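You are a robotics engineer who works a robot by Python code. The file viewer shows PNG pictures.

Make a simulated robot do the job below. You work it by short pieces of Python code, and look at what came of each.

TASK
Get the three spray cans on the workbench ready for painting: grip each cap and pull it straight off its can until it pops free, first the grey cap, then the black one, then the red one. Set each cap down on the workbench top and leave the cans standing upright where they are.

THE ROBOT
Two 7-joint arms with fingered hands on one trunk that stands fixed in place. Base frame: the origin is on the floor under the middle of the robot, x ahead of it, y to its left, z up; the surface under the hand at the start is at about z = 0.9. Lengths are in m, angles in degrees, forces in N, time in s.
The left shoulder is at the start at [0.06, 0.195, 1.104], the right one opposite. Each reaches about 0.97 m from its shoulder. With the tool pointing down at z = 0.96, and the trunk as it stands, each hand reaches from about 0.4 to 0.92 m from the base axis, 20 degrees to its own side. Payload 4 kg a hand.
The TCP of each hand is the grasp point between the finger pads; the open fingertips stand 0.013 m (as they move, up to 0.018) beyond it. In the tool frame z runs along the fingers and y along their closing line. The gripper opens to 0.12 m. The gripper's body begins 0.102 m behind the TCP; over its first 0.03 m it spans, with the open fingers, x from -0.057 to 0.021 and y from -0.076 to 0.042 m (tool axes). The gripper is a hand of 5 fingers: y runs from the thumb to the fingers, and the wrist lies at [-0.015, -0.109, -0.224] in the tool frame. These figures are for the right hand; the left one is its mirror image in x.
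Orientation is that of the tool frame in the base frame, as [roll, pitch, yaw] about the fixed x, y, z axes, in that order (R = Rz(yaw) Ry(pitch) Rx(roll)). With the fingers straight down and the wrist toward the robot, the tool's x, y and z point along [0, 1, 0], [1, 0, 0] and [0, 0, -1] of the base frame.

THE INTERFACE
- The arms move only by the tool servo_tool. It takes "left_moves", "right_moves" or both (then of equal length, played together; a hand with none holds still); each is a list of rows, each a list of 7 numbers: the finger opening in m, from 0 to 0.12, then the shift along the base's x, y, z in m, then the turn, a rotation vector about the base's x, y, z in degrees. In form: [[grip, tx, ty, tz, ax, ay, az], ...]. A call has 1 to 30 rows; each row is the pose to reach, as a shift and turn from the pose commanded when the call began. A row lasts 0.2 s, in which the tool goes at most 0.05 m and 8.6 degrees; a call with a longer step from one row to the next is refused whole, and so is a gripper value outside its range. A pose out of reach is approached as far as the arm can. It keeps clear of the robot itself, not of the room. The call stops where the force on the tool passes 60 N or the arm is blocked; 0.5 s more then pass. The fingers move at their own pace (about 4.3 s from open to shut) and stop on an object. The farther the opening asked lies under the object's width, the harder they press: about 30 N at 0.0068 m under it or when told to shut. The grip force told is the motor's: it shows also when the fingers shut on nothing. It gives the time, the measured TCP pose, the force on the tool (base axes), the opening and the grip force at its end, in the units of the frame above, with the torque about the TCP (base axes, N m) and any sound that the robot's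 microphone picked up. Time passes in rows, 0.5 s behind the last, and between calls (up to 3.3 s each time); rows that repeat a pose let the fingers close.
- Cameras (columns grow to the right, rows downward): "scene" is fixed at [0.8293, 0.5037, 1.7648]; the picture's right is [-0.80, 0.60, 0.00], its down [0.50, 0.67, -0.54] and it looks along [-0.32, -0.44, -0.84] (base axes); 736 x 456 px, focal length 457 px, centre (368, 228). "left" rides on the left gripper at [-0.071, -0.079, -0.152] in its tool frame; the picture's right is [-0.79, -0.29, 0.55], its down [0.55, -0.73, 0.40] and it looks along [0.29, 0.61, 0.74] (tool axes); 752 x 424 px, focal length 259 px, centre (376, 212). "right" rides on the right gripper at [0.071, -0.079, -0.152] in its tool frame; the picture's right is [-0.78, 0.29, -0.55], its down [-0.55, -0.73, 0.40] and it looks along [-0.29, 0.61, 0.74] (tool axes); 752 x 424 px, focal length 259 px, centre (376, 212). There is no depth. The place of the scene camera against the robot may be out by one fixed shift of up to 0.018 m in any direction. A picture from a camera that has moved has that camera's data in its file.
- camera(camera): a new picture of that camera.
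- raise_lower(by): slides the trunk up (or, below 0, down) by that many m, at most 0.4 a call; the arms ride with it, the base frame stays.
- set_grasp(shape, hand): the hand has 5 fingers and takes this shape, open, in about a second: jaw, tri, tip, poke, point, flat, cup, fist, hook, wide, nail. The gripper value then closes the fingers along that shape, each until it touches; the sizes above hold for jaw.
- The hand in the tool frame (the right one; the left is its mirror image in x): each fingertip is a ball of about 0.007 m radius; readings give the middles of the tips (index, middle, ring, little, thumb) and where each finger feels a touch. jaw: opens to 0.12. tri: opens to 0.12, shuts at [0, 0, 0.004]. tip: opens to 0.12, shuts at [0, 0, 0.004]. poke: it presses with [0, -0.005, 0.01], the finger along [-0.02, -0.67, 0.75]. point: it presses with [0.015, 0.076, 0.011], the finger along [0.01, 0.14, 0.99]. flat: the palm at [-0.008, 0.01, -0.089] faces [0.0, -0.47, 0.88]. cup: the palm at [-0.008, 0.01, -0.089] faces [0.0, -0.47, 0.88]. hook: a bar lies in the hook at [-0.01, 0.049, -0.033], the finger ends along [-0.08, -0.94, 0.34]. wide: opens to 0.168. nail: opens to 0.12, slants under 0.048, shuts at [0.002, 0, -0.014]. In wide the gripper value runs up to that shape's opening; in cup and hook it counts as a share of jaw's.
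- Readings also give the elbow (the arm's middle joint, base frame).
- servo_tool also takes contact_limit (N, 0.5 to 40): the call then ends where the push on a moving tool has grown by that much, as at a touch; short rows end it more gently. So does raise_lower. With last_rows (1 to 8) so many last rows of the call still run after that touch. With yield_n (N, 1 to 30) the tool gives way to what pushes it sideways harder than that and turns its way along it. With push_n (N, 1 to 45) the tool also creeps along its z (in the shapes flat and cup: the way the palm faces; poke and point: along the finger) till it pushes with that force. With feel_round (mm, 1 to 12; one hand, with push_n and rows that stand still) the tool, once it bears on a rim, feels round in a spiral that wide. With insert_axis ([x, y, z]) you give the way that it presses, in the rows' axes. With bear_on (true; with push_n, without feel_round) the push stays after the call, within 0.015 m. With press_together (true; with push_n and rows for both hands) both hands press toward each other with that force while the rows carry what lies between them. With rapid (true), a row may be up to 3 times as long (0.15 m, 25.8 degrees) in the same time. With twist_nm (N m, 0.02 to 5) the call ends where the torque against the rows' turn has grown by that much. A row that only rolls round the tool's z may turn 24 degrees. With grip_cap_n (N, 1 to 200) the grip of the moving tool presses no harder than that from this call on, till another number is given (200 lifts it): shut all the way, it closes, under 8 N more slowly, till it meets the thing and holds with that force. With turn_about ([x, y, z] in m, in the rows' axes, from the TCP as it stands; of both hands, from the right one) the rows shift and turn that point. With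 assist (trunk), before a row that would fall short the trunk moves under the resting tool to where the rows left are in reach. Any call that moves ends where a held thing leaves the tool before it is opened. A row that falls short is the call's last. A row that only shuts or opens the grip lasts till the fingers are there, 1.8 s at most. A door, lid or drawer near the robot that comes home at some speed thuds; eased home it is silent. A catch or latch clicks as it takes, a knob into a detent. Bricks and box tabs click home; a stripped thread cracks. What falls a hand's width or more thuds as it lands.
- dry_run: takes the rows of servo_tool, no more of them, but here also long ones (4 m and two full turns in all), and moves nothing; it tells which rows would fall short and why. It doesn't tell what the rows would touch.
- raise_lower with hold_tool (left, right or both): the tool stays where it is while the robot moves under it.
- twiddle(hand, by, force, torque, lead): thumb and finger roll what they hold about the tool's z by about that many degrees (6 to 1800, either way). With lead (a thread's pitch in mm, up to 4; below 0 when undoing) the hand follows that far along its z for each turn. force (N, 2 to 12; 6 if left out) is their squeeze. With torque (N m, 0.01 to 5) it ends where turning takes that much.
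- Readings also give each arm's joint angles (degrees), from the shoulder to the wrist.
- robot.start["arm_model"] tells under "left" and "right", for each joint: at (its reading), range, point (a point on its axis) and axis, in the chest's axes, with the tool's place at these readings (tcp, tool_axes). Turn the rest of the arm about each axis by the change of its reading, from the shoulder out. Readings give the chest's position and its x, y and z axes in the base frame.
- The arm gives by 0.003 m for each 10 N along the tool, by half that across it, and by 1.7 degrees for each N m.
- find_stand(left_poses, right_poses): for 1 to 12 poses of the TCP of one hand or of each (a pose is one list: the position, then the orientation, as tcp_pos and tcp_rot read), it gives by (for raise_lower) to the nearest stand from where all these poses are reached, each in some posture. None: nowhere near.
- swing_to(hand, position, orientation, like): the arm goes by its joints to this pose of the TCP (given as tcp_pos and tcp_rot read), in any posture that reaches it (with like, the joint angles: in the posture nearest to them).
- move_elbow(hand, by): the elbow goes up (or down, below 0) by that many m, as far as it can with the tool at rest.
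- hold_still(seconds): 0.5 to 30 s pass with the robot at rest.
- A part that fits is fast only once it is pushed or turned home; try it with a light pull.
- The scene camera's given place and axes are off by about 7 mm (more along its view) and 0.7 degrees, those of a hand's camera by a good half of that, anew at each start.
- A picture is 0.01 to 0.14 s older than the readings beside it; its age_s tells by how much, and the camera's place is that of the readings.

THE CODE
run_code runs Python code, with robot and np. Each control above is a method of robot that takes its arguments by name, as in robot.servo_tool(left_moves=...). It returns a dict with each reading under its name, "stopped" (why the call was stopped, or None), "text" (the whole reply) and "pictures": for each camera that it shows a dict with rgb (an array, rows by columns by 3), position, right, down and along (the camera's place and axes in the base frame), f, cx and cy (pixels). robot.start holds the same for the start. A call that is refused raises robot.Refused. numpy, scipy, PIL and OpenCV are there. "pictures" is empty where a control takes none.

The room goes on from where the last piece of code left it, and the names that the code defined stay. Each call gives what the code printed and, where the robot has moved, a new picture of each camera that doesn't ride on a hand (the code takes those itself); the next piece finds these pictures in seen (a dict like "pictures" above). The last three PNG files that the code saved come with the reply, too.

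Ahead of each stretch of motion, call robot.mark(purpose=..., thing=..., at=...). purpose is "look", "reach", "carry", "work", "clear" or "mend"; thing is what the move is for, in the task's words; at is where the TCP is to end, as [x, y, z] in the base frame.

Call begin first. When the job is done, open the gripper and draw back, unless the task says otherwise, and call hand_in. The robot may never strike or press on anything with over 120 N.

Request:
begin()

```text
The code runs in /workdir/runs/start0.
clock: 0.0
left_tcp_pos: [0.4879, 0.4402, 1.2039]
left_tcp_rot: [-179.9, -0.1, 90.0]
left_contact_force: [0.0, -0.7, 0.1]
left_ft_torque: [0.0, 0.02, 0.02]
left_grip_width: 0.1194
left_gripper_force: 0.0
left_shape: jaw
left_fingertips: [[-0.0062, 0.0663, 0.0048], [0.0112, 0.067, 0.0055], [0.0277, 0.0675, 0.001], [0.0437, 0.0699, -0.0186], [0.0, -0.0663, 0.0023]]
left_joint angles: [13.4, -8.7, 1.3, 100.3, -10.7, 48.2, -14.6]
left_elbow: [0.0452, 0.3149, 1.4388]
right_tcp_pos: [0.5546, -0.0926, 1.1854]
right_tcp_rot: [-179.9, 0.0, 90.0]
right_contact_force: [0.3, -0.1, 0.2]
right_ft_torque: [-0.04, 0.02, -0.01]
right_grip_width: 0.1197
right_gripper_force: 0.0
right_shape: jaw
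right_fingertips: [[0.0069, 0.0672, 0.0051], [-0.011, 0.0664, 0.0058], [-0.0288, 0.0676, -0.0002], [-0.0436, 0.0694, -0.0178], [-0.0003, -0.0668, 0.0016]]
right_joint angles: [-28.1, 5.8, 3.7, 111.9, -48.5, 47.7, 54.0]
right_elbow: [0.1242, -0.2802, 1.4387]
trunk travel left (down, up): [-0.526, 0.064]
chest position: [0.0017, 0.0004, 1.104]
chest axes: [[1.0, 0.0, -0.0012], [0.0, 1.0, -0.0006], [0.0012, 0.0006, 1.0]]
at 0 s; pictures: scene
```

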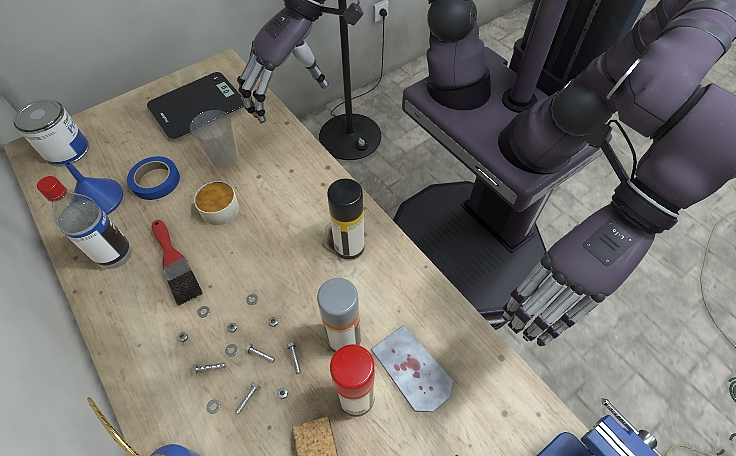

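```python
from PIL import Image
import json
print(robot.start.keys())
print(robot.start['text'])
print(json.dumps(robot.start['arm_model'], default=lambda o: o.tolist() if hasattr(o,'tolist') else str(o)))
P={}
for c in ['scene','left','right']:
    r=robot.camera(camera=c)
    p=r['pictures'][c]; P[c]=p
    print(c,{k:v for k,v in p.items() if k!='rgb'})
    im=Image.fromarray(p['rgb']); im=im.resize((im.width*2,im.height*2),Image.LANCZOS); im.save(c+'0.png')
```

```text
dict_keys(['stopped', 'text', 'clock', 'left_tcp_pos', 'left_tcp_rot', 'left_contact_force', 'left_ft_torque', 'left_grip_width', 'left_gripper_force', 'left_shape', 'left_fingertips', 'left_joint angles', 'left_elbow', 'right_tcp_pos', 'right_tcp_rot', 'right_contact_force', 'right_ft_torque', 'right_grip_width', 'right_gripper_force', 'right_shape', 'right_fingertips', 'right_joint angles', 'right_elbow', 'trunk travel left (down, up)', 'chest position', 'chest axes', 'pictures', 'arm_model'])
clock: 0.0
left_tcp_pos: [0.4879, 0.4402, 1.2039]
left_tcp_rot: [-179.9, -0.1, 90.0]
left_contact_force: [0.0, -0.7, 0.1]
left_ft_torque: [0.0, 0.02, 0.02]
left_grip_width: 0.1194
left_gripper_force: 0.0
left_shape: jaw
left_fingertips: [[-0.0062, 0.0663, 0.0048], [0.0112, 0.067, 0.0055], [0.0277, 0.0675, 0.001], [0.0437, 0.0699, -0.0186], [0.0, -0.0663, 0.0023]]
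left_joint angles: [13.4, -8.7, 1.3, 100.3, -10.7, 48.2, -14.6]
left_elbow: [0.0452, 0.3149, 1.4388]
right_tcp_pos: [0.5546, -0.0926, 1.1854]
right_tcp_rot: [-179.9, 0.0, 90.0]
right_contact_force: [0.3, -0.1, 0.2]
right_ft_torque: [-0.04, 0.02, -0.01]
right_grip_width: 0.1197
right_gripper_force: 0.0
right_shape: jaw
right_fingertips: [[0.0069, 0.0672, 0.0051], [-0.011, 0.0664, 0.0058], [-0.0288, 0.0676, -0.0002], [-0.0436, 0.0694, -0.0178], [-0.0003, -0.0668, 0.0016]]
right_joint angles: [-28.1, 5.8, 3.7, 111.9, -48.5, 47.7, 54.0]
right_elbow: [0.1242, -0.2802, 1.4387]
trunk travel left (down, up): [-0.526, 0.064]
chest position: [0.0017, 0.0004, 1.104]
chest axes: [[1.0, 0.0, -0.0012], [0.0, 1.0, -0.0006], [0.0012, 0.0006, 1.0]]
{"left": {"at": [13.42, -8.7, 1.34, 100.25, -10.74, 48.25, -14.56], "range": [[-129.0, 129.0], [-84.0, 118.0], [-147.0, 147.0], [2.0, 147.0], [-164.0, 164.0], [-115.0, 115.0], [-172.0, 172.0]], "point": [[0.0589, 0.1371, -0.1557], [0.0587, 0.194, 0.0005], [0.0431, 0.2262, 0.0999], [0.0429, 0.3108, 0.3346], [0.1546, 0.345, 0.3591], [0.3767, 0.4529, 0.3261], [0.4189, 0.453, 0.2703]], "axis": [[-0.0011, 0.3423, 0.9396], [-0.2317, 0.9139, -0.3332], [0.1481, -0.3054, -0.9406], [-0.2092, 0.9199, -0.3316], [-0.9775, -0.1876, 0.0961], [-0.2006, 0.968, -0.1509], [-0.6027, -0.0005, 0.798]], "slides": [false, false, false, false, false, false, false], "tcp": [0.4855, 0.4381, 0.1026], "tool_axes": [[0.0001, 1.0, 0.0006], [1.0, -0.0001, 0.0011], [0.0011, 0.0006, -1.0]]}, "right": {"at": [-28.05, 5.84, 3.68, 111.87, -48.46, 47.69, 54.03], "range": [[-129.0, 129.0], [-84.0, 118.0], [-147.0, 147.0], [2.0, 147.0], [-164.0, 164.0], [-115.0, 115.0], [-172.0, 172.0]], "point": [[0.0589, -0.1382, -0.1558], [0.0587, -0.1953, 0.0002], [0.0681, -0.2267, 0.1007], [0.1218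, -0.28, 0.3384], [0.2219, -0.2152, 0.3417], [0.4447, -0.1092, 0.3072], [0.4869, -0.1091, 0.2513]], "axis": [[0.0011, 0.3435, -0.9392], [-0.4707, 0.8288, 0.3026], [0.0887, -0.2968, 0.9508], [-0.526, 0.7967, 0.2977], [0.7519, 0.5992, -0.275], [-0.6463, 0.5876, -0.4869], [0.6024, 0.0012, -0.7982]], "slides": [false, false, false, false, false, false, false], "tcp": [0.5535, -0.0939, 0.0836], "tool_axes": [[-0.0005, 1.0, 0.0011], [1.0, 0.0005, 0.0007], [0.0007, 0.0011, -1.0]]}}
scene {'position': array([0.8293, 0.5037, 1.7648]), 'right': array([-0.8024,  0.5968,  0.    ]), 'down': array([ 0.5008,  0.6734, -0.5438]), 'along': array([-0.3245, -0.4363, -0.8392]), 'f': 456.9, 'cx': 368.0, 'cy': 228.0, 'age_s': 0.022}
left {'position': array([0.41  , 0.3696, 1.3561]), 'right': array([-0.2921, -0.7852, -0.546 ]), 'down': array([-0.7355,  0.5494, -0.3965]), 'along': array([ 0.6113,  0.2857, -0.738 ]), 'f': 258.9, 'cx': 376.0, 'cy': 212.0, 'age_s': 0.032}
right {'position': array([ 0.4769, -0.0215,  1.338 ]), 'right': array([ 0.2927, -0.7837,  0.5478]), 'down': array([-0.7345, -0.551 , -0.396 ]), 'along': array([ 0.6122, -0.2865, -0.737 ]), 'f': 258.9, 'cx': 376.0, 'cy': 212.0, 'age_s': 0.041}
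at 0 s; pictures: scene0.png, left0.png, right0.png
```

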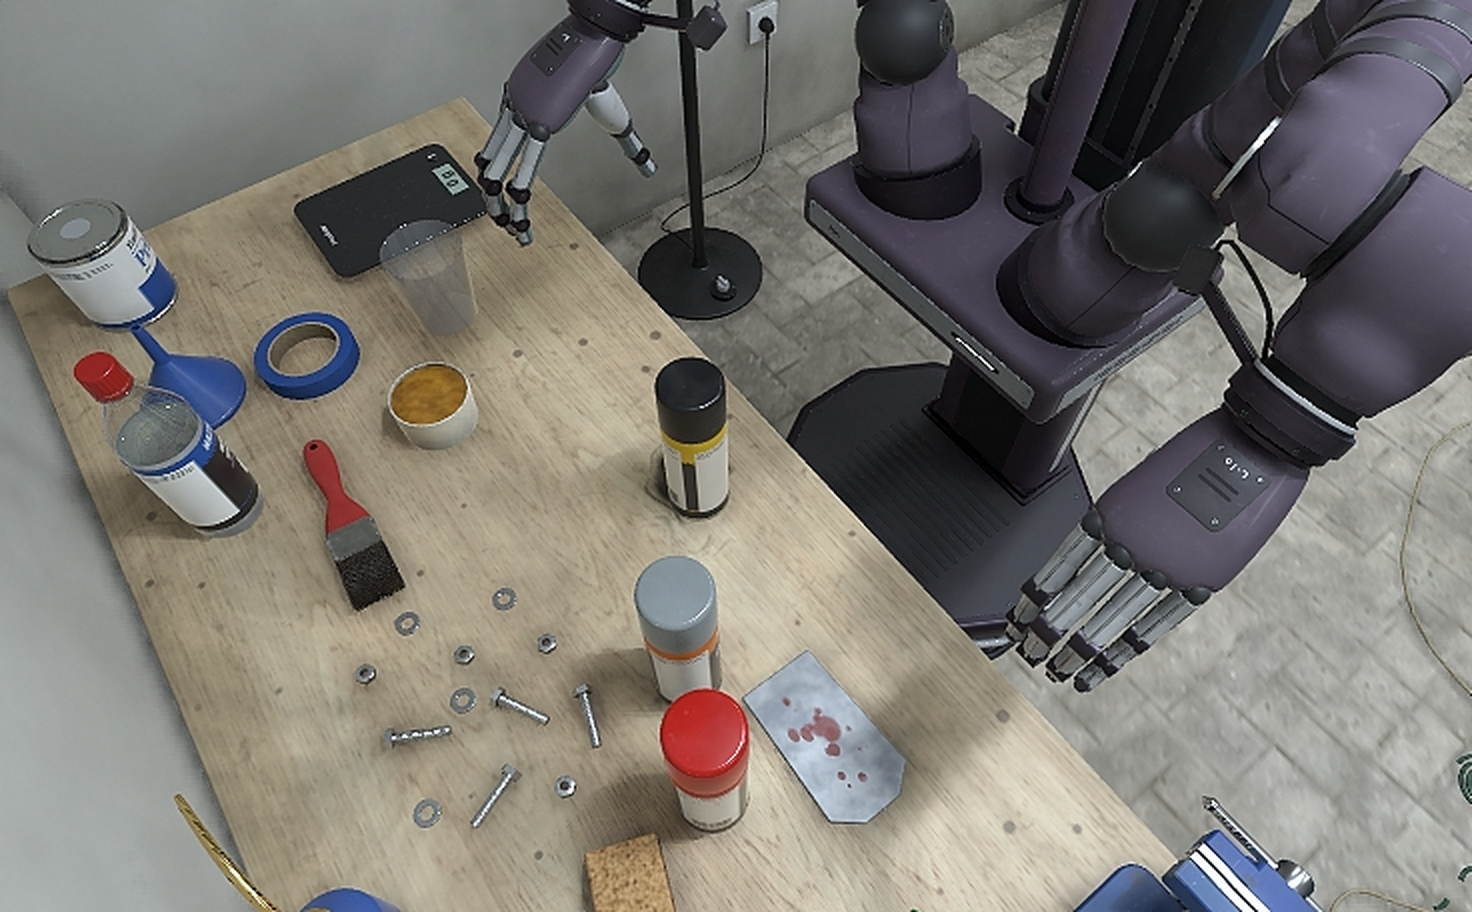

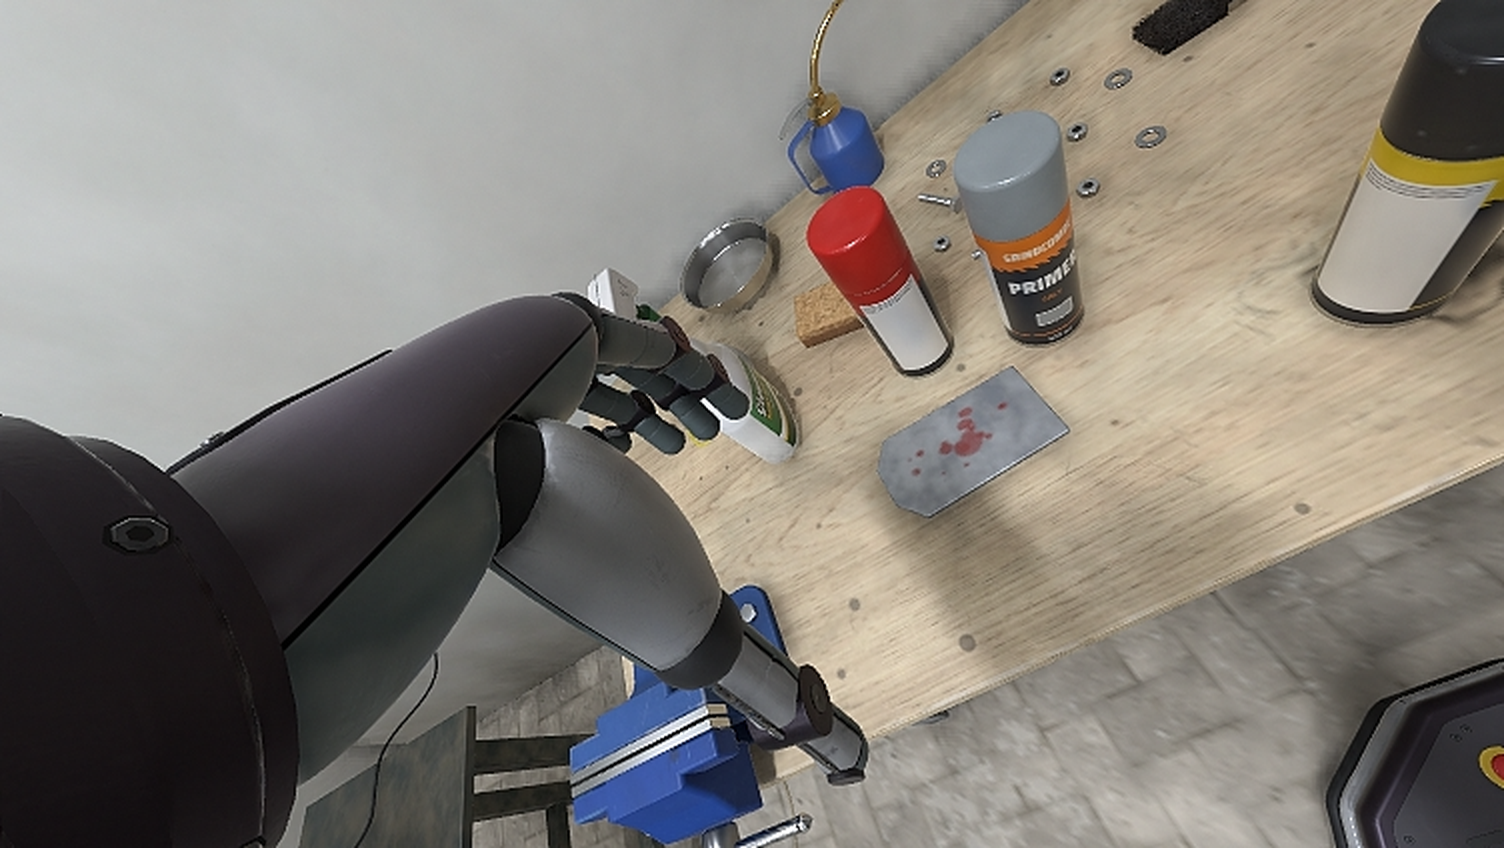

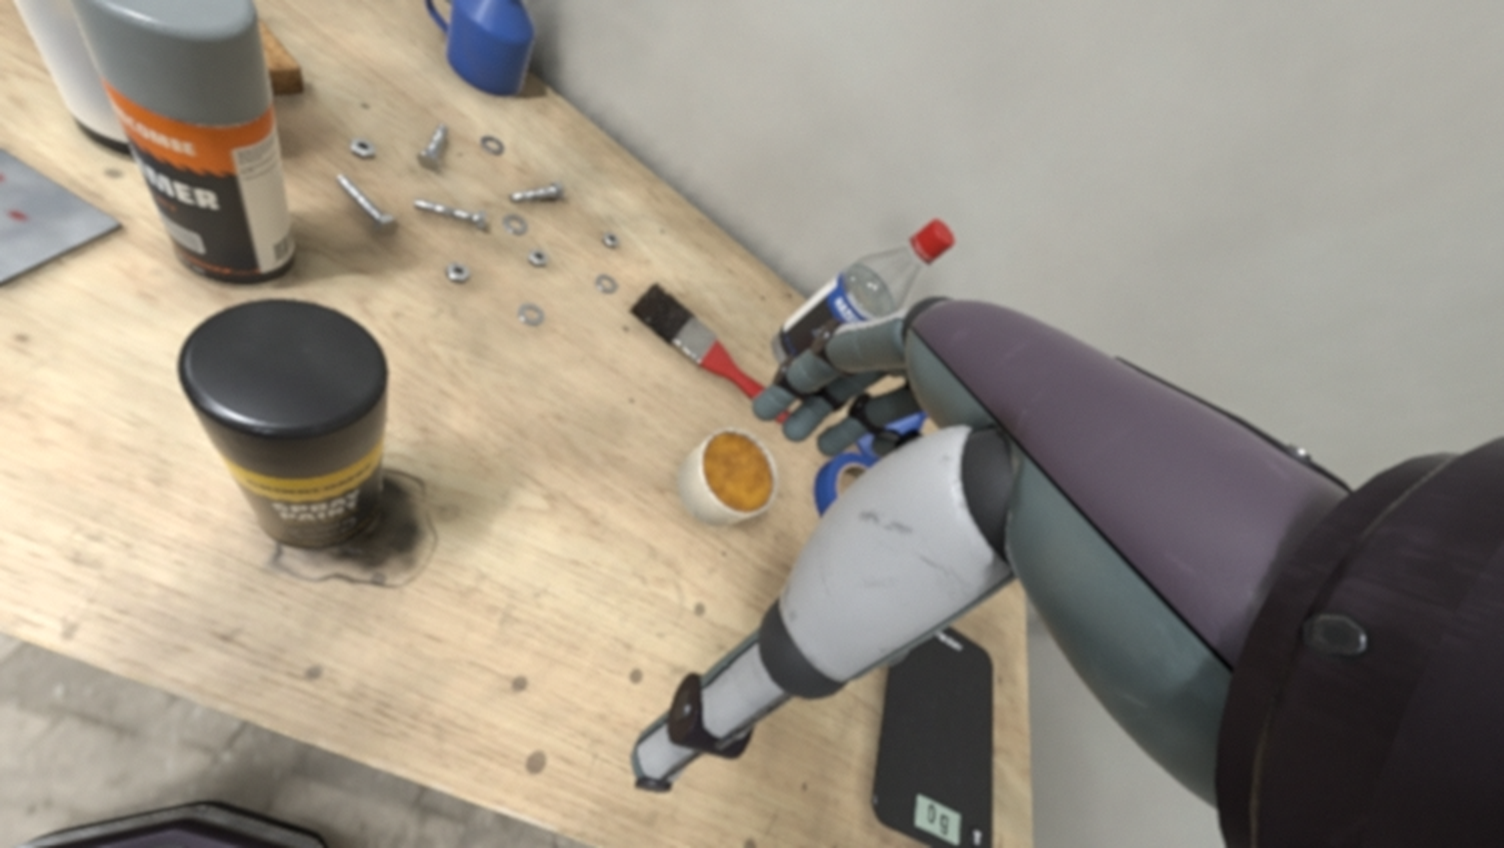

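```python
def ray(p,u,v):
    d=p['along']+p['right']*(u-p['cx'])/p['f']+p['down']*(v-p['cy'])/p['f']
    return np.array(p['position']),d/np.linalg.norm(d)
def tri(obs):
    A=np.zeros((3,3));b=np.zeros(3)
    rs=[ray(*o) for o in obs]
    for o,d in rs:
        M=np.eye(3)-np.outer(d,d);A+=M;b+=M@o
    X=np.linalg.solve(A,b)
    return X,[round(float(np.linalg.norm(np.cross(X-o,d))),4) for o,d in rs]
def proj(p,X):
    X=np.atleast_2d(X)-p['position']
    z=X@p['along']
    return np.c_[p['cx']+p['f']*(X@p['right'])/z,p['cy']+p['f']*(X@p['down'])/z]
def onz(p,u,v,z):
    o,d=ray(p,u,v);return o+d*(z-o[2])/d[2]
S,L,R=P['scene'],P['left'],P['right']
pts={'washerA':[(S,504,598),(L,1150,137),(R,530,315)],
'washerB':[(S,407,623),(L,1118,79),(R,606,284)],
'nutA':[(S,547,644),(L,1088,187),(R,457,272)],
'nutB':[(S,464,655),(L,1077,132),(R,538,258)],
'nutC':[(S,366,674),(L,1060,77),(R,610,240)],
'nutD':[(S,566,787),(L,941,244),(R,362,149)],
'washerD':[(S,427,813),(L,936,169),(R,492,145)],
'plate1':[(S,744,698),(L,1013,366),(R,122,227)],
'plate2':[(S,808,650),(L,1070,430)],
'greytop':[(S,676,592),(L,1008,151)],
'redtop':[(S,705,731),(L,846,221)],
'blacktop':[(S,690,384),(R,283,364)],
}
for k,v in pts.items():
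    X,e=tri([(p,u/2,w/2) for p,u,w in v]);print(k,X.round(4),e)
def crop(p,box,s,name):
    im=Image.fromarray(p['rgb']).crop(box);im=im.resize((im.width*s,im.height*s),Image.BICUBIC);im.save(name)
crop(S,(290,165,420,430),5,'a.png')
crop(L,(380,30,580,210),6,'b.png')
```

```text
washerA [0.7916 0.061  0.9042] [0.007, 0.0082, 0.002]
washerB [0.8823 0.0259 0.9025] [0.0067, 0.0075, 0.0013]
nutA [0.7818 0.1291 0.9081] [0.005, 0.0066, 0.0022]
nutB [0.8523 0.0907 0.9062] [0.0057, 0.007, 0.0017]
nutC [0.9368 0.0514 0.9056] [0.0059, 0.0066, 0.001]
nutD [0.8366 0.2558 0.906 ] [0.0041, 0.0059, 0.0027]
washerD [0.9472 0.2007 0.9015] [0.0047, 0.0059, 0.0014]
plate1 [0.6603 0.285  0.907 ] [0.0047, 0.0058, 0.0044]
plate2 [0.5809 0.2898 0.9227] [0.0033, 0.0033]
greytop [0.6872 0.2376 1.0987] [0.0051, 0.0051]
redtop [0.7316 0.3387 1.0983] [0.0036, 0.0036]
blacktop [0.5615 0.0738 1.1057] [0.0, 0.0]
at 0 s; pictures: a.png, b.png
```

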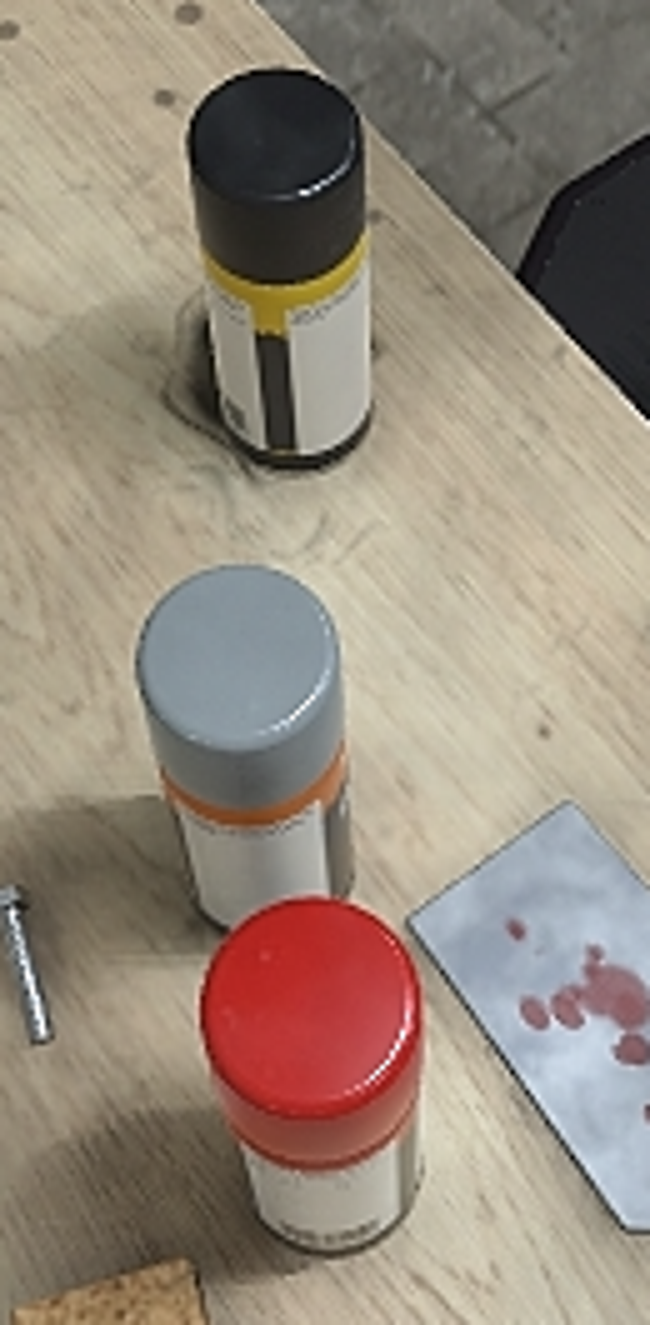

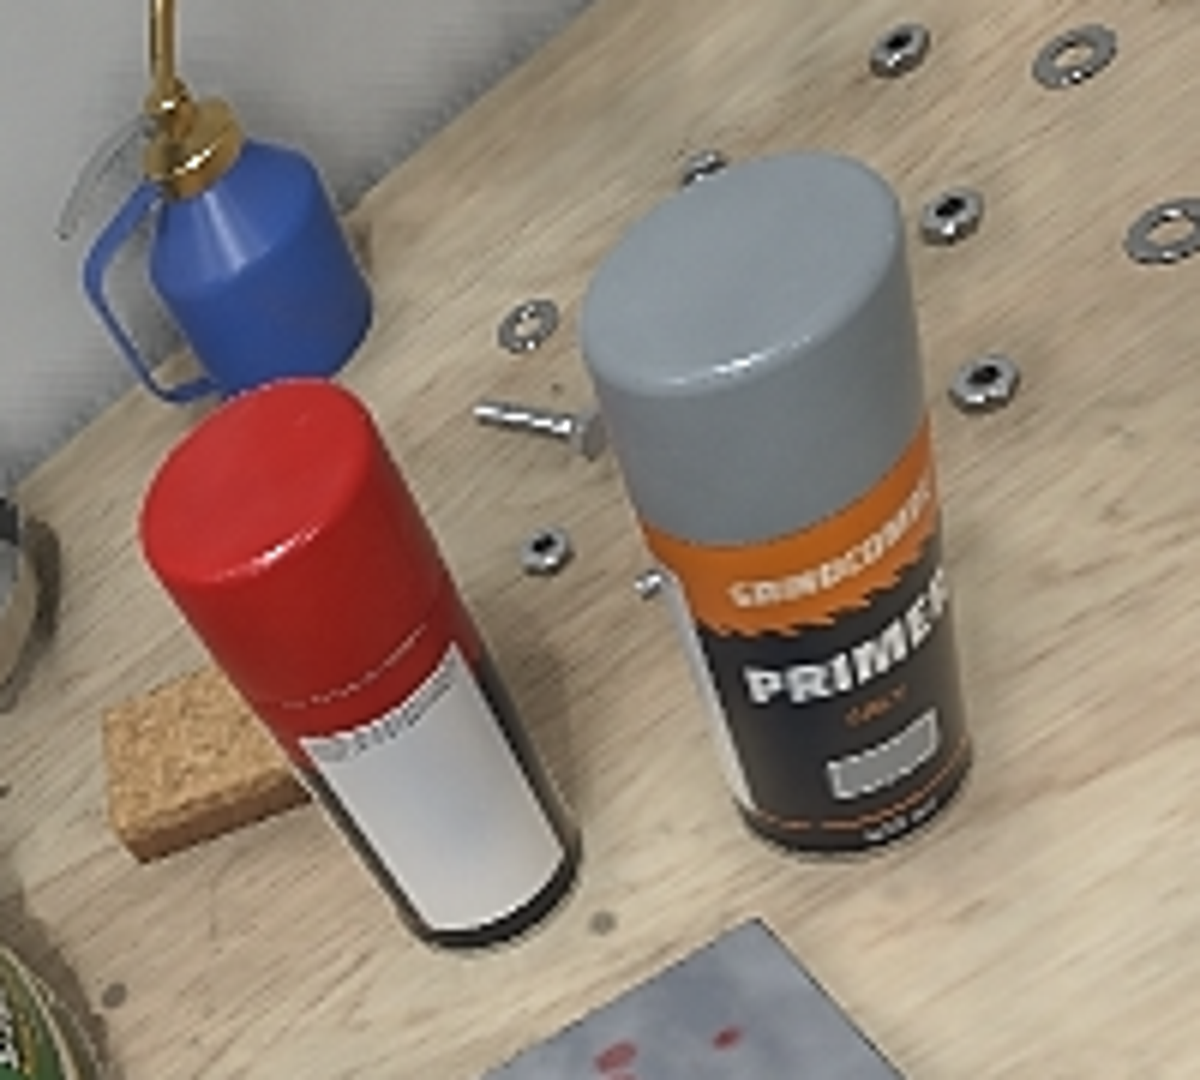

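```python
from scipy.optimize import least_squares
from scipy.spatial.transform import Rotation as Ro
import cv2
def adj(p,d):
    q=dict(p);Rm=Ro.from_rotvec(d[3:6]).as_matrix()
    q['position']=p['position']+d[:3]
    for k in ['right','down','along']: q[k]=Rm@p[k]
    return q
T={'washerA':({'S':(504,598),'L':(1150,137),'R':(530,315)},0.002),
'washerB':({'S':(407,623),'L':(1118,79),'R':(606,284)},0.002),
'nutA':({'S':(547,644),'L':(1088,187),'R':(457,272)},0.005),
'nutB':({'S':(464,655),'L':(1077,132),'R':(538,258)},0.005),
'nutC':({'S':(366,674),'L':(1060,77),'R':(610,240)},0.005),
'nutD':({'S':(566,787),'L':(941,244),'R':(362,149)},0.005),
'washerD':({'S':(427,813),'L':(936,169),'R':(492,145)},0.002),
'washerC':({'S':(463,700),'R':(514,224)},0.002),
'plate1':({'S':(744,698),'L':(1013,366),'R':(122,227)},0.001),
'plate2':({'S':(808,650),'L':(1070,430)},0.001),
'k1':({'S':(1003,716),'L':(967,642)},0),
'k2':({'S':(1009,828),'L':(854,604)},0),
'k3':({'S':(1077,829),'L':(841,674)},0),
'k4':({'S':(851,534),'L':(1302,509)},0),
'k5':({'S':(656,335),'R':(535,762)},0),
'k6':({'S':(584,342),'R':(636,676)},0),
'k7':({'S':(517,353),'R':(699,608)},0),
'k8':({'S':(645,369),'R':(519,683)},0),
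'k9':({'L':(961,367),'R':(113,173)},0),
}
names=list(T)
C0={'S':S,'L':L,'R':R}
def res(x):
    C={k:adj(C0[k],x[6*i:6*i+6]) for i,k in enumerate('SLR')}
    r=list(x[0:3]/0.01)+list(x[3:6]/np.radians(0.5))+list(x[6:9]/0.003)+list(x[9:12]/np.radians(0.3))+list(x[12:15]/0.003)+list(x[15:18]/np.radians(0.3))
    r.append((x[18]-0.9)/0.01)
    for i,n in enumerate(names):
        X=np.r_[x[19+2*i:21+2*i],x[18]+T[n][1]]
        for k,uv in T[n][0].items(): r+=list((proj(C[k],X)[0]-np.array(uv)/2)/0.5)
    return np.array(r)
x0=np.r_[np.zeros(18),0.9]
for n in names:
    k,uv=list(T[n][0].items())[0]; x0=np.r_[x0,onz(C0[k],uv[0]/2,uv[1]/2,0.9)[:2]]
s=least_squares(res,x0,loss='soft_l1')
x=s.x
for i,k in enumerate('SLR'): print(k,x[6*i:6*i+3].round(4),np.degrees(x[6*i+3:6*i+6]).round(2))
print('z',x[18]); print(res(x).round(1))
C={k:adj(C0[k],x[6*i:6*i+6]) for i,k in enumerate('SLR')}
BA=x.copy()
for k in ['greytop','redtop','blacktop']:
    print(k,tri([(C['S' if p is S else 'L' if p is L else 'R'],u/2,w/2) for p,u,w in pts[k]]))
def ortho(p,z,name=None,xr=(0.35,1.15),yr=(-0.5,0.8),s=1000):
    ys=np.arange(yr[1],yr[0],-1/s); xs=np.arange(xr[1],xr[0],-1/s)
    YY,XX=np.meshgrid(ys,xs)
    uv=proj(p,np.c_[XX.ravel(),YY.ravel(),np.full(XX.size,z)]).reshape(*XX.shape,2).astype(np.float32)-0.5
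    im=cv2.remap(p['rgb'],uv[...,0],uv[...,1],cv2.INTER_CUBIC)
    for gx in np.arange(0.4,xr[1],0.1):
        r=int((xr[1]-gx)*s);cv2.line(im,(0,r),(im.shape[1],r),(0,255,255),1);cv2.putText(im,'%.1f'%gx,(2,r-2),0,0.5,(255,0,0),1)
    for gy in np.arange(yr[0],yr[1],0.1):
        c=int((yr[1]-gy)*s);cv2.line(im,(c,0),(c,im.shape[0]),(0,255,255),1);cv2.putText(im,'%.1f'%gy,(c+2,12),0,0.5,(255,0,0),1)
    if name: Image.fromarray(im).save(name)
    return im
ortho(C['S'],x[18],'a.png');ortho(C['L'],x[18],'b.png');
```

```text
S [ 0.0066  0.0013 -0.0139] [ 0.04 -0.27 -0.07]
L [-0.0019 -0.0005  0.0017] [-0.16 -0.15 -0.07]
R [ 0.0012  0.0004 -0.0004] [-0.06 -0.24  0.01]
z 0.896347429330838
[ 0.7  0.1 -1.4  0.1 -0.5 -0.1 -0.6 -0.2  0.6 -0.5 -0.5 -0.2  0.4  0.1
 -0.1 -0.2 -0.8  0.  -0.4  0.8  0.5  0.7 -0.1  0.5 -1.1  0.2 -0.2 -0.
 -0.4 -0.1 -0.5 -0.3 -0.4 -0.4  0.8  0.2  0.2 -0.1 -0.3 -0.2 -0.2 -0.3
 -0.  -0.3 -0.3 -0.4  0.2 -0.2  0.4  0.  -0.1  0.5 -0.3 -0.1 -0.7  0.2
  0.1 -0.2 -0.7 -0.2  0.2  0.3  0.2  0.3  0.1 -0.8  0.6  0.   1.5  0.1
  0.4 -0.7  1.   0.5  0.7 -0.3  0.2  0.1  0.2  0.2 -0.3 -0.3 -0.3  0.1
 -0.2 -0.1 -0.2  1.5 -0.2 -0.  -0.6 -0.5  0.1 -0.2  0.1 -0.8 -0.5 -0.6
  0.   0.2  0.3  0.2  0.   0.4  0.   0.2 -0.1 -0.2  0.1  0.1  0.1]
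greytop (array([0.69694912, 0.23590974, 1.08930312]), [0.0002, 0.0002])
redtop (array([0.7422693 , 0.33900174, 1.09031726]), [0.0005, 0.0005])
blacktop (array([0.5700249 , 0.07836343, 1.09225325]), [0.0018, 0.0018])
at 0 s; pictures: a.png, b.png
```

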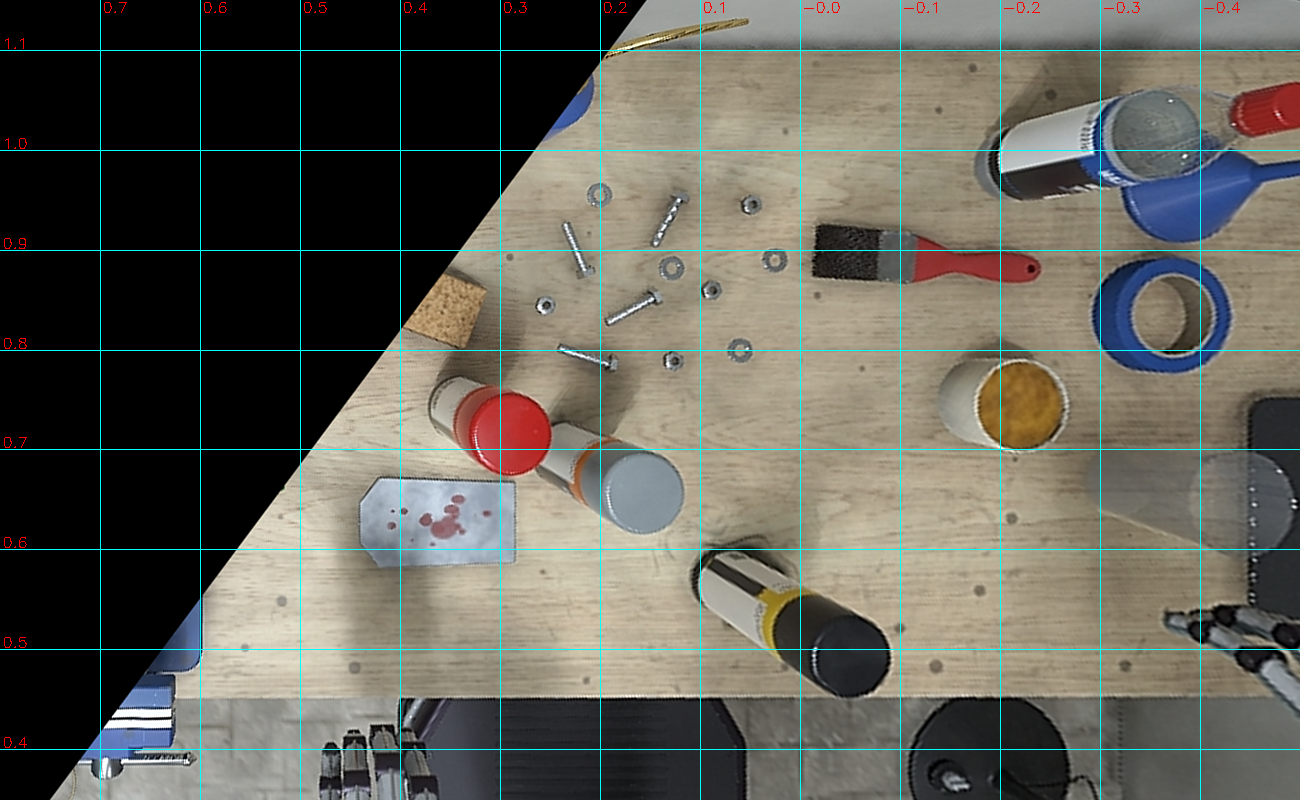

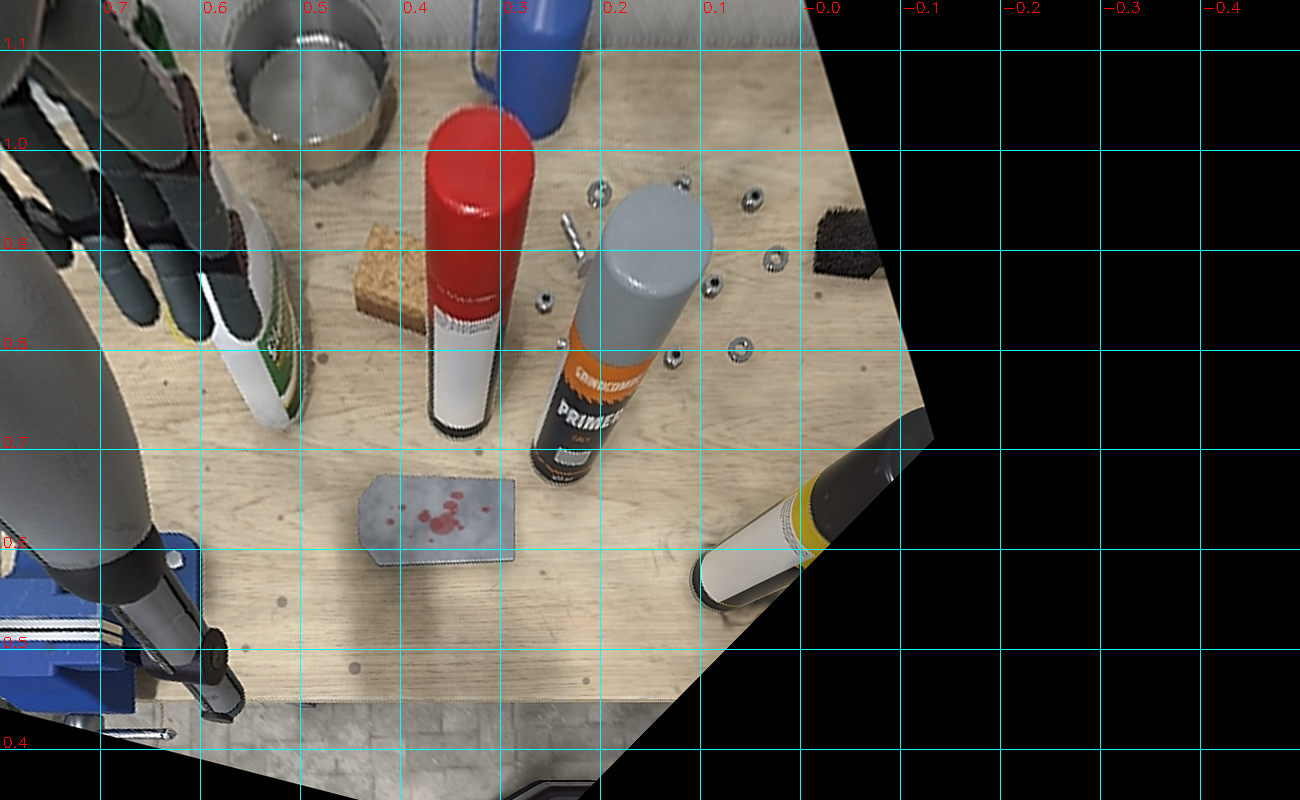

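```python
from PIL import ImageDraw
def Rof(rpy): return Ro.from_euler('xyz',rpy,degrees=True).as_matrix()
def tips(r,h): return np.array(r[h+'_tcp_pos'])+np.array(r[h+'_fingertips'])@Rof(r[h+'_tcp_rot']).T
cans={'grey':np.array([0.697,0.237]),'black':np.array([0.570,0.077]),'red':np.array([0.742,0.339])}
def circ(c,z,r,n=48):
    a=np.linspace(0,2*np.pi,n);return np.c_[c[0]+r*np.cos(a),c[1]+r*np.sin(a),np.full(n,z)]
def overlay(p,box,s,ptsl,name=None,rad=1.2):
    im=Image.fromarray(p['rgb']).crop(box);im=im.resize((im.width*s,im.height*s),Image.BICUBIC);d=ImageDraw.Draw(im)
    for X in ptsl:
        X=np.atleast_2d(X);X=X[(X-p['position'])@p['along']>0.02]
        for u,v in (proj(p,X)-box[:2])*s: d.ellipse([u-rad,v-rad,u+rad,v+rad],fill=(0,255,0))
    if name: im.save(name)
    return im
def hcat(ims,name):
    W=sum(i.width for i in ims);H=max(i.height for i in ims);o=Image.new('RGB',(W,H));x_=0
    for i in ims:o.paste(i,(x_,0));x_+=i.width
    o.save(name)
cl=[circ(c,z,0.0325) for c in cans.values() for z in (0.897,1.038,1.09)]
st=robot.start
hcat([overlay(C['S'],(290,165,420,430),4,cl),overlay(C['L'],(380,30,580,210),5,cl)],'a.png')
hcat([overlay(C['R'],(0,0,230,300),4,cl),overlay(C['L'],(630,0,752,180),5,cl)],'b.png')
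tp=[tips(st,'left'),tips(st,'right')]
hcat([overlay(C['S'],(225,40,345,135),7,tp,rad=3),overlay(C['S'],(480,260,610,360),7,tp,rad=3)],'c.png')
```

```text
at 0 s; pictures: a.png, b.png, c.png
```

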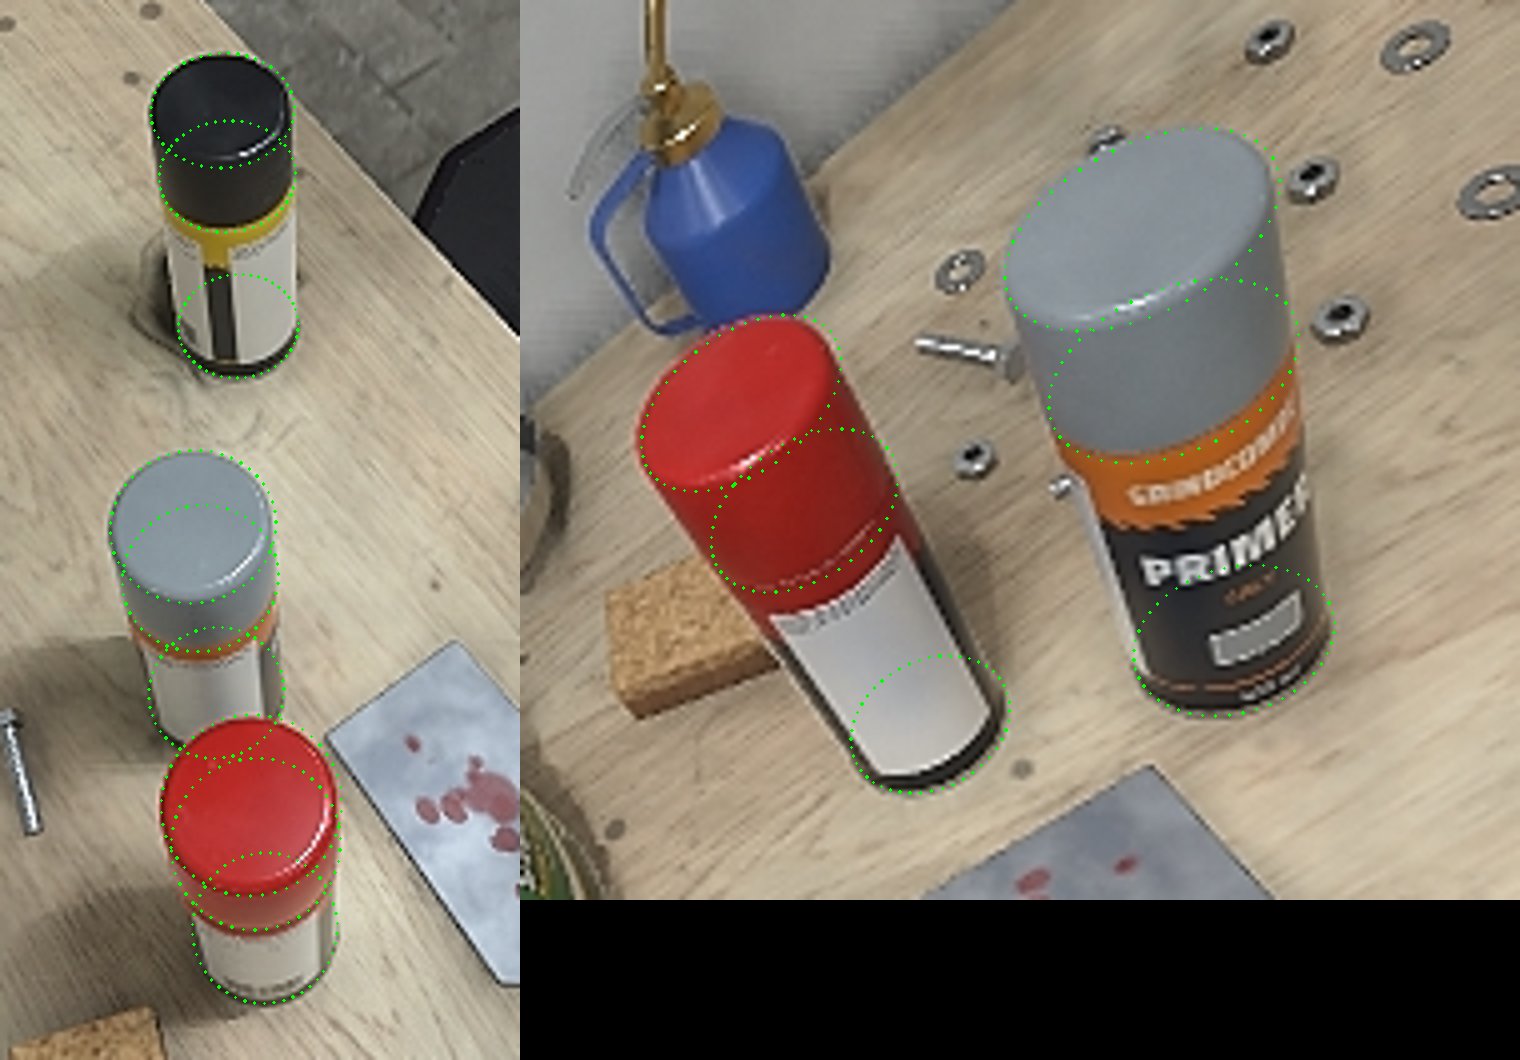

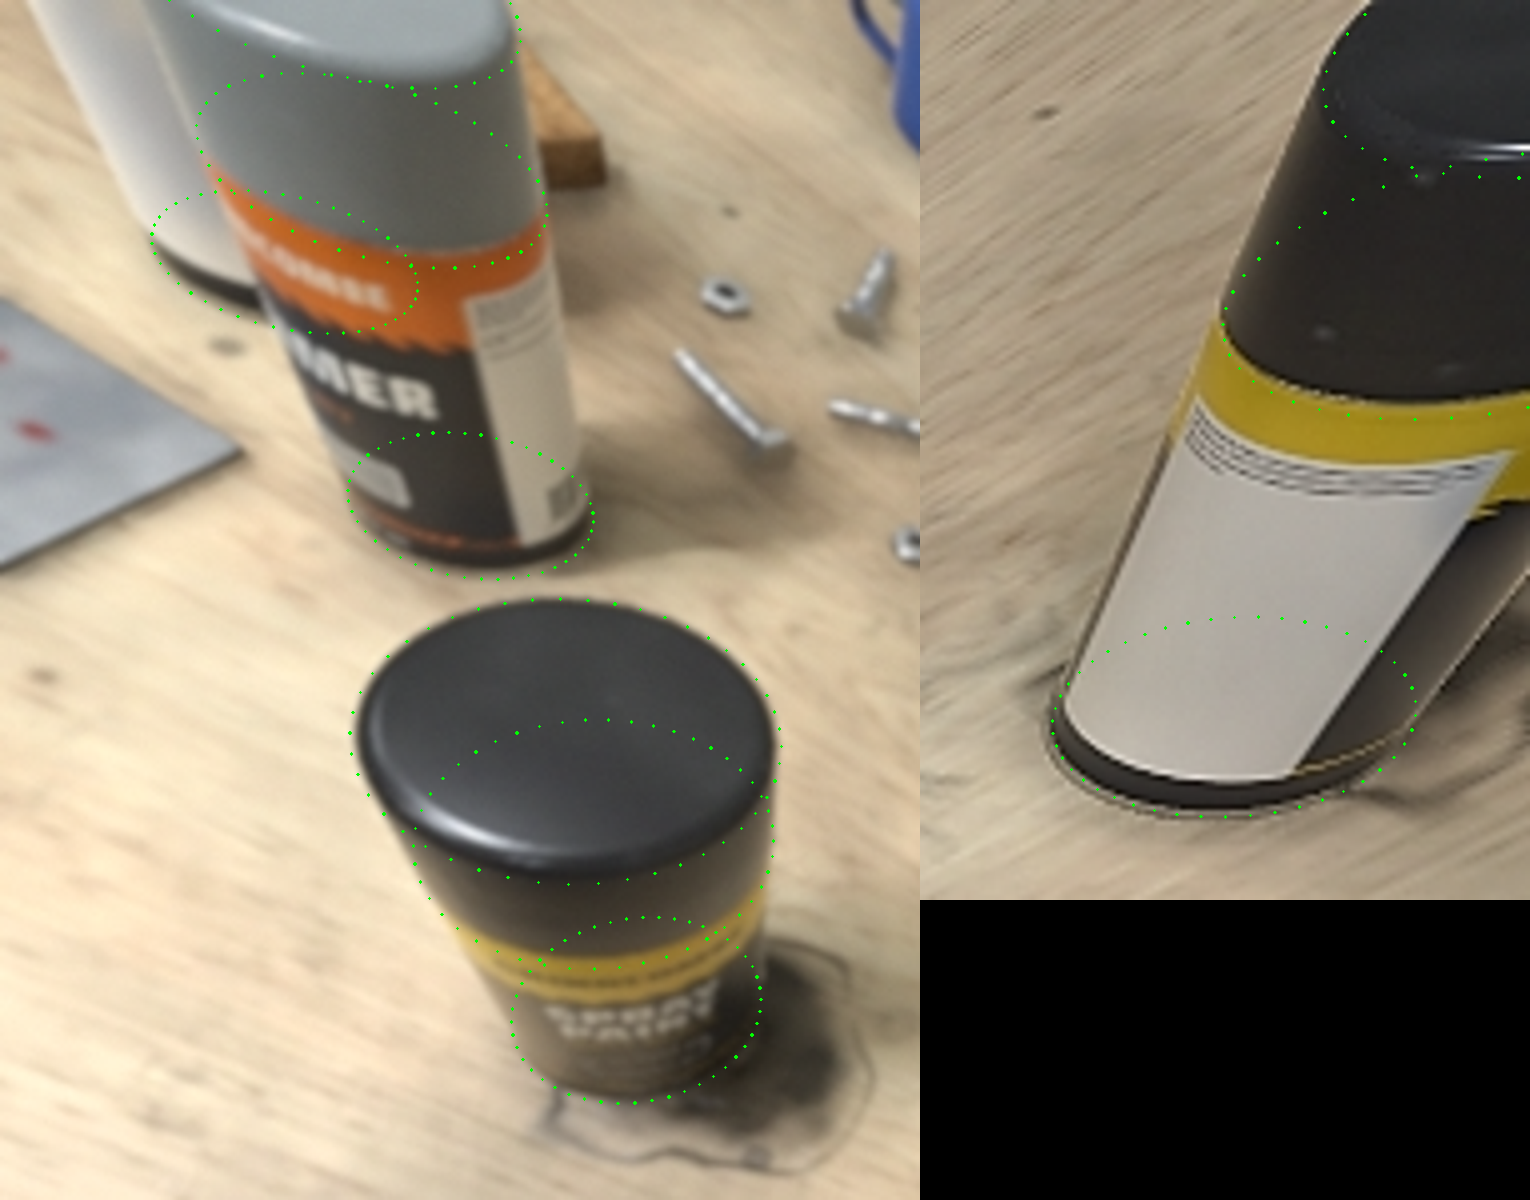

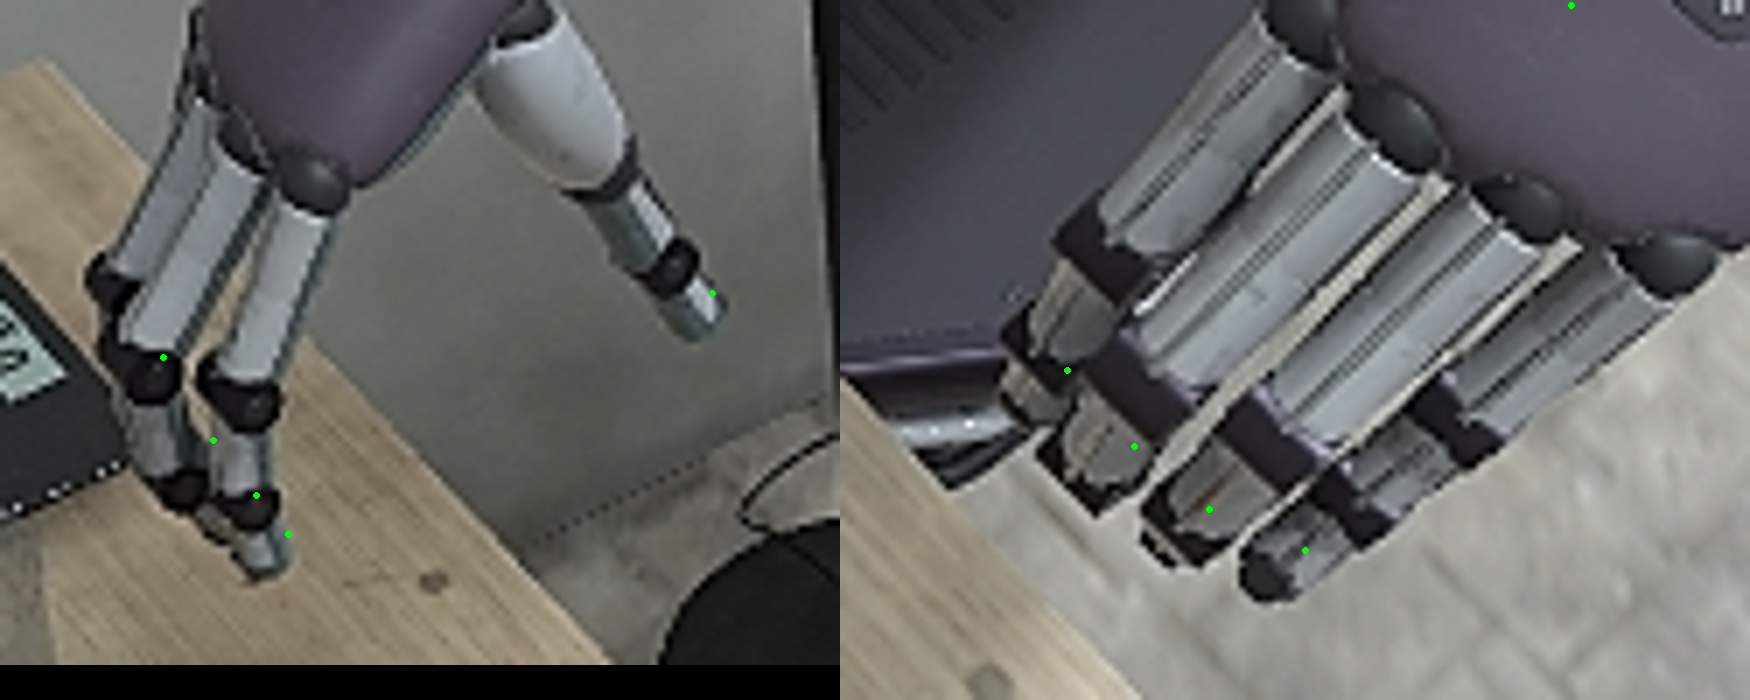

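```python
hcat([overlay(L,(280,150,450,410),4,[tips(st,'left')],rad=3),overlay(R,(300,150,470,410),4,[tips(st,'right')],rad=3)],'a.png')
hcat([overlay(C['L'],(280,150,450,410),4,[tips(st,'left')],rad=3),overlay(C['R'],(300,150,470,410),4,[tips(st,'right')],rad=3)],'b.png')
print(proj(L,tips(st,'left')),proj(R,tips(st,'right')))
```

```text
[[367.97034629 202.26544779]
 [352.87330594 213.07249034]
 [335.5216752  220.81988689]
 [305.99235668 220.2215174 ]
 [422.69962665 379.72925189]] [[383.26708876 202.0886376 ]
 [398.29453528 214.46423059]
 [417.95858928 221.81540842]
 [444.74498801 221.96702484]
 [329.51315152 381.95570995]]
at 0 s; pictures: a.png, b.png
```

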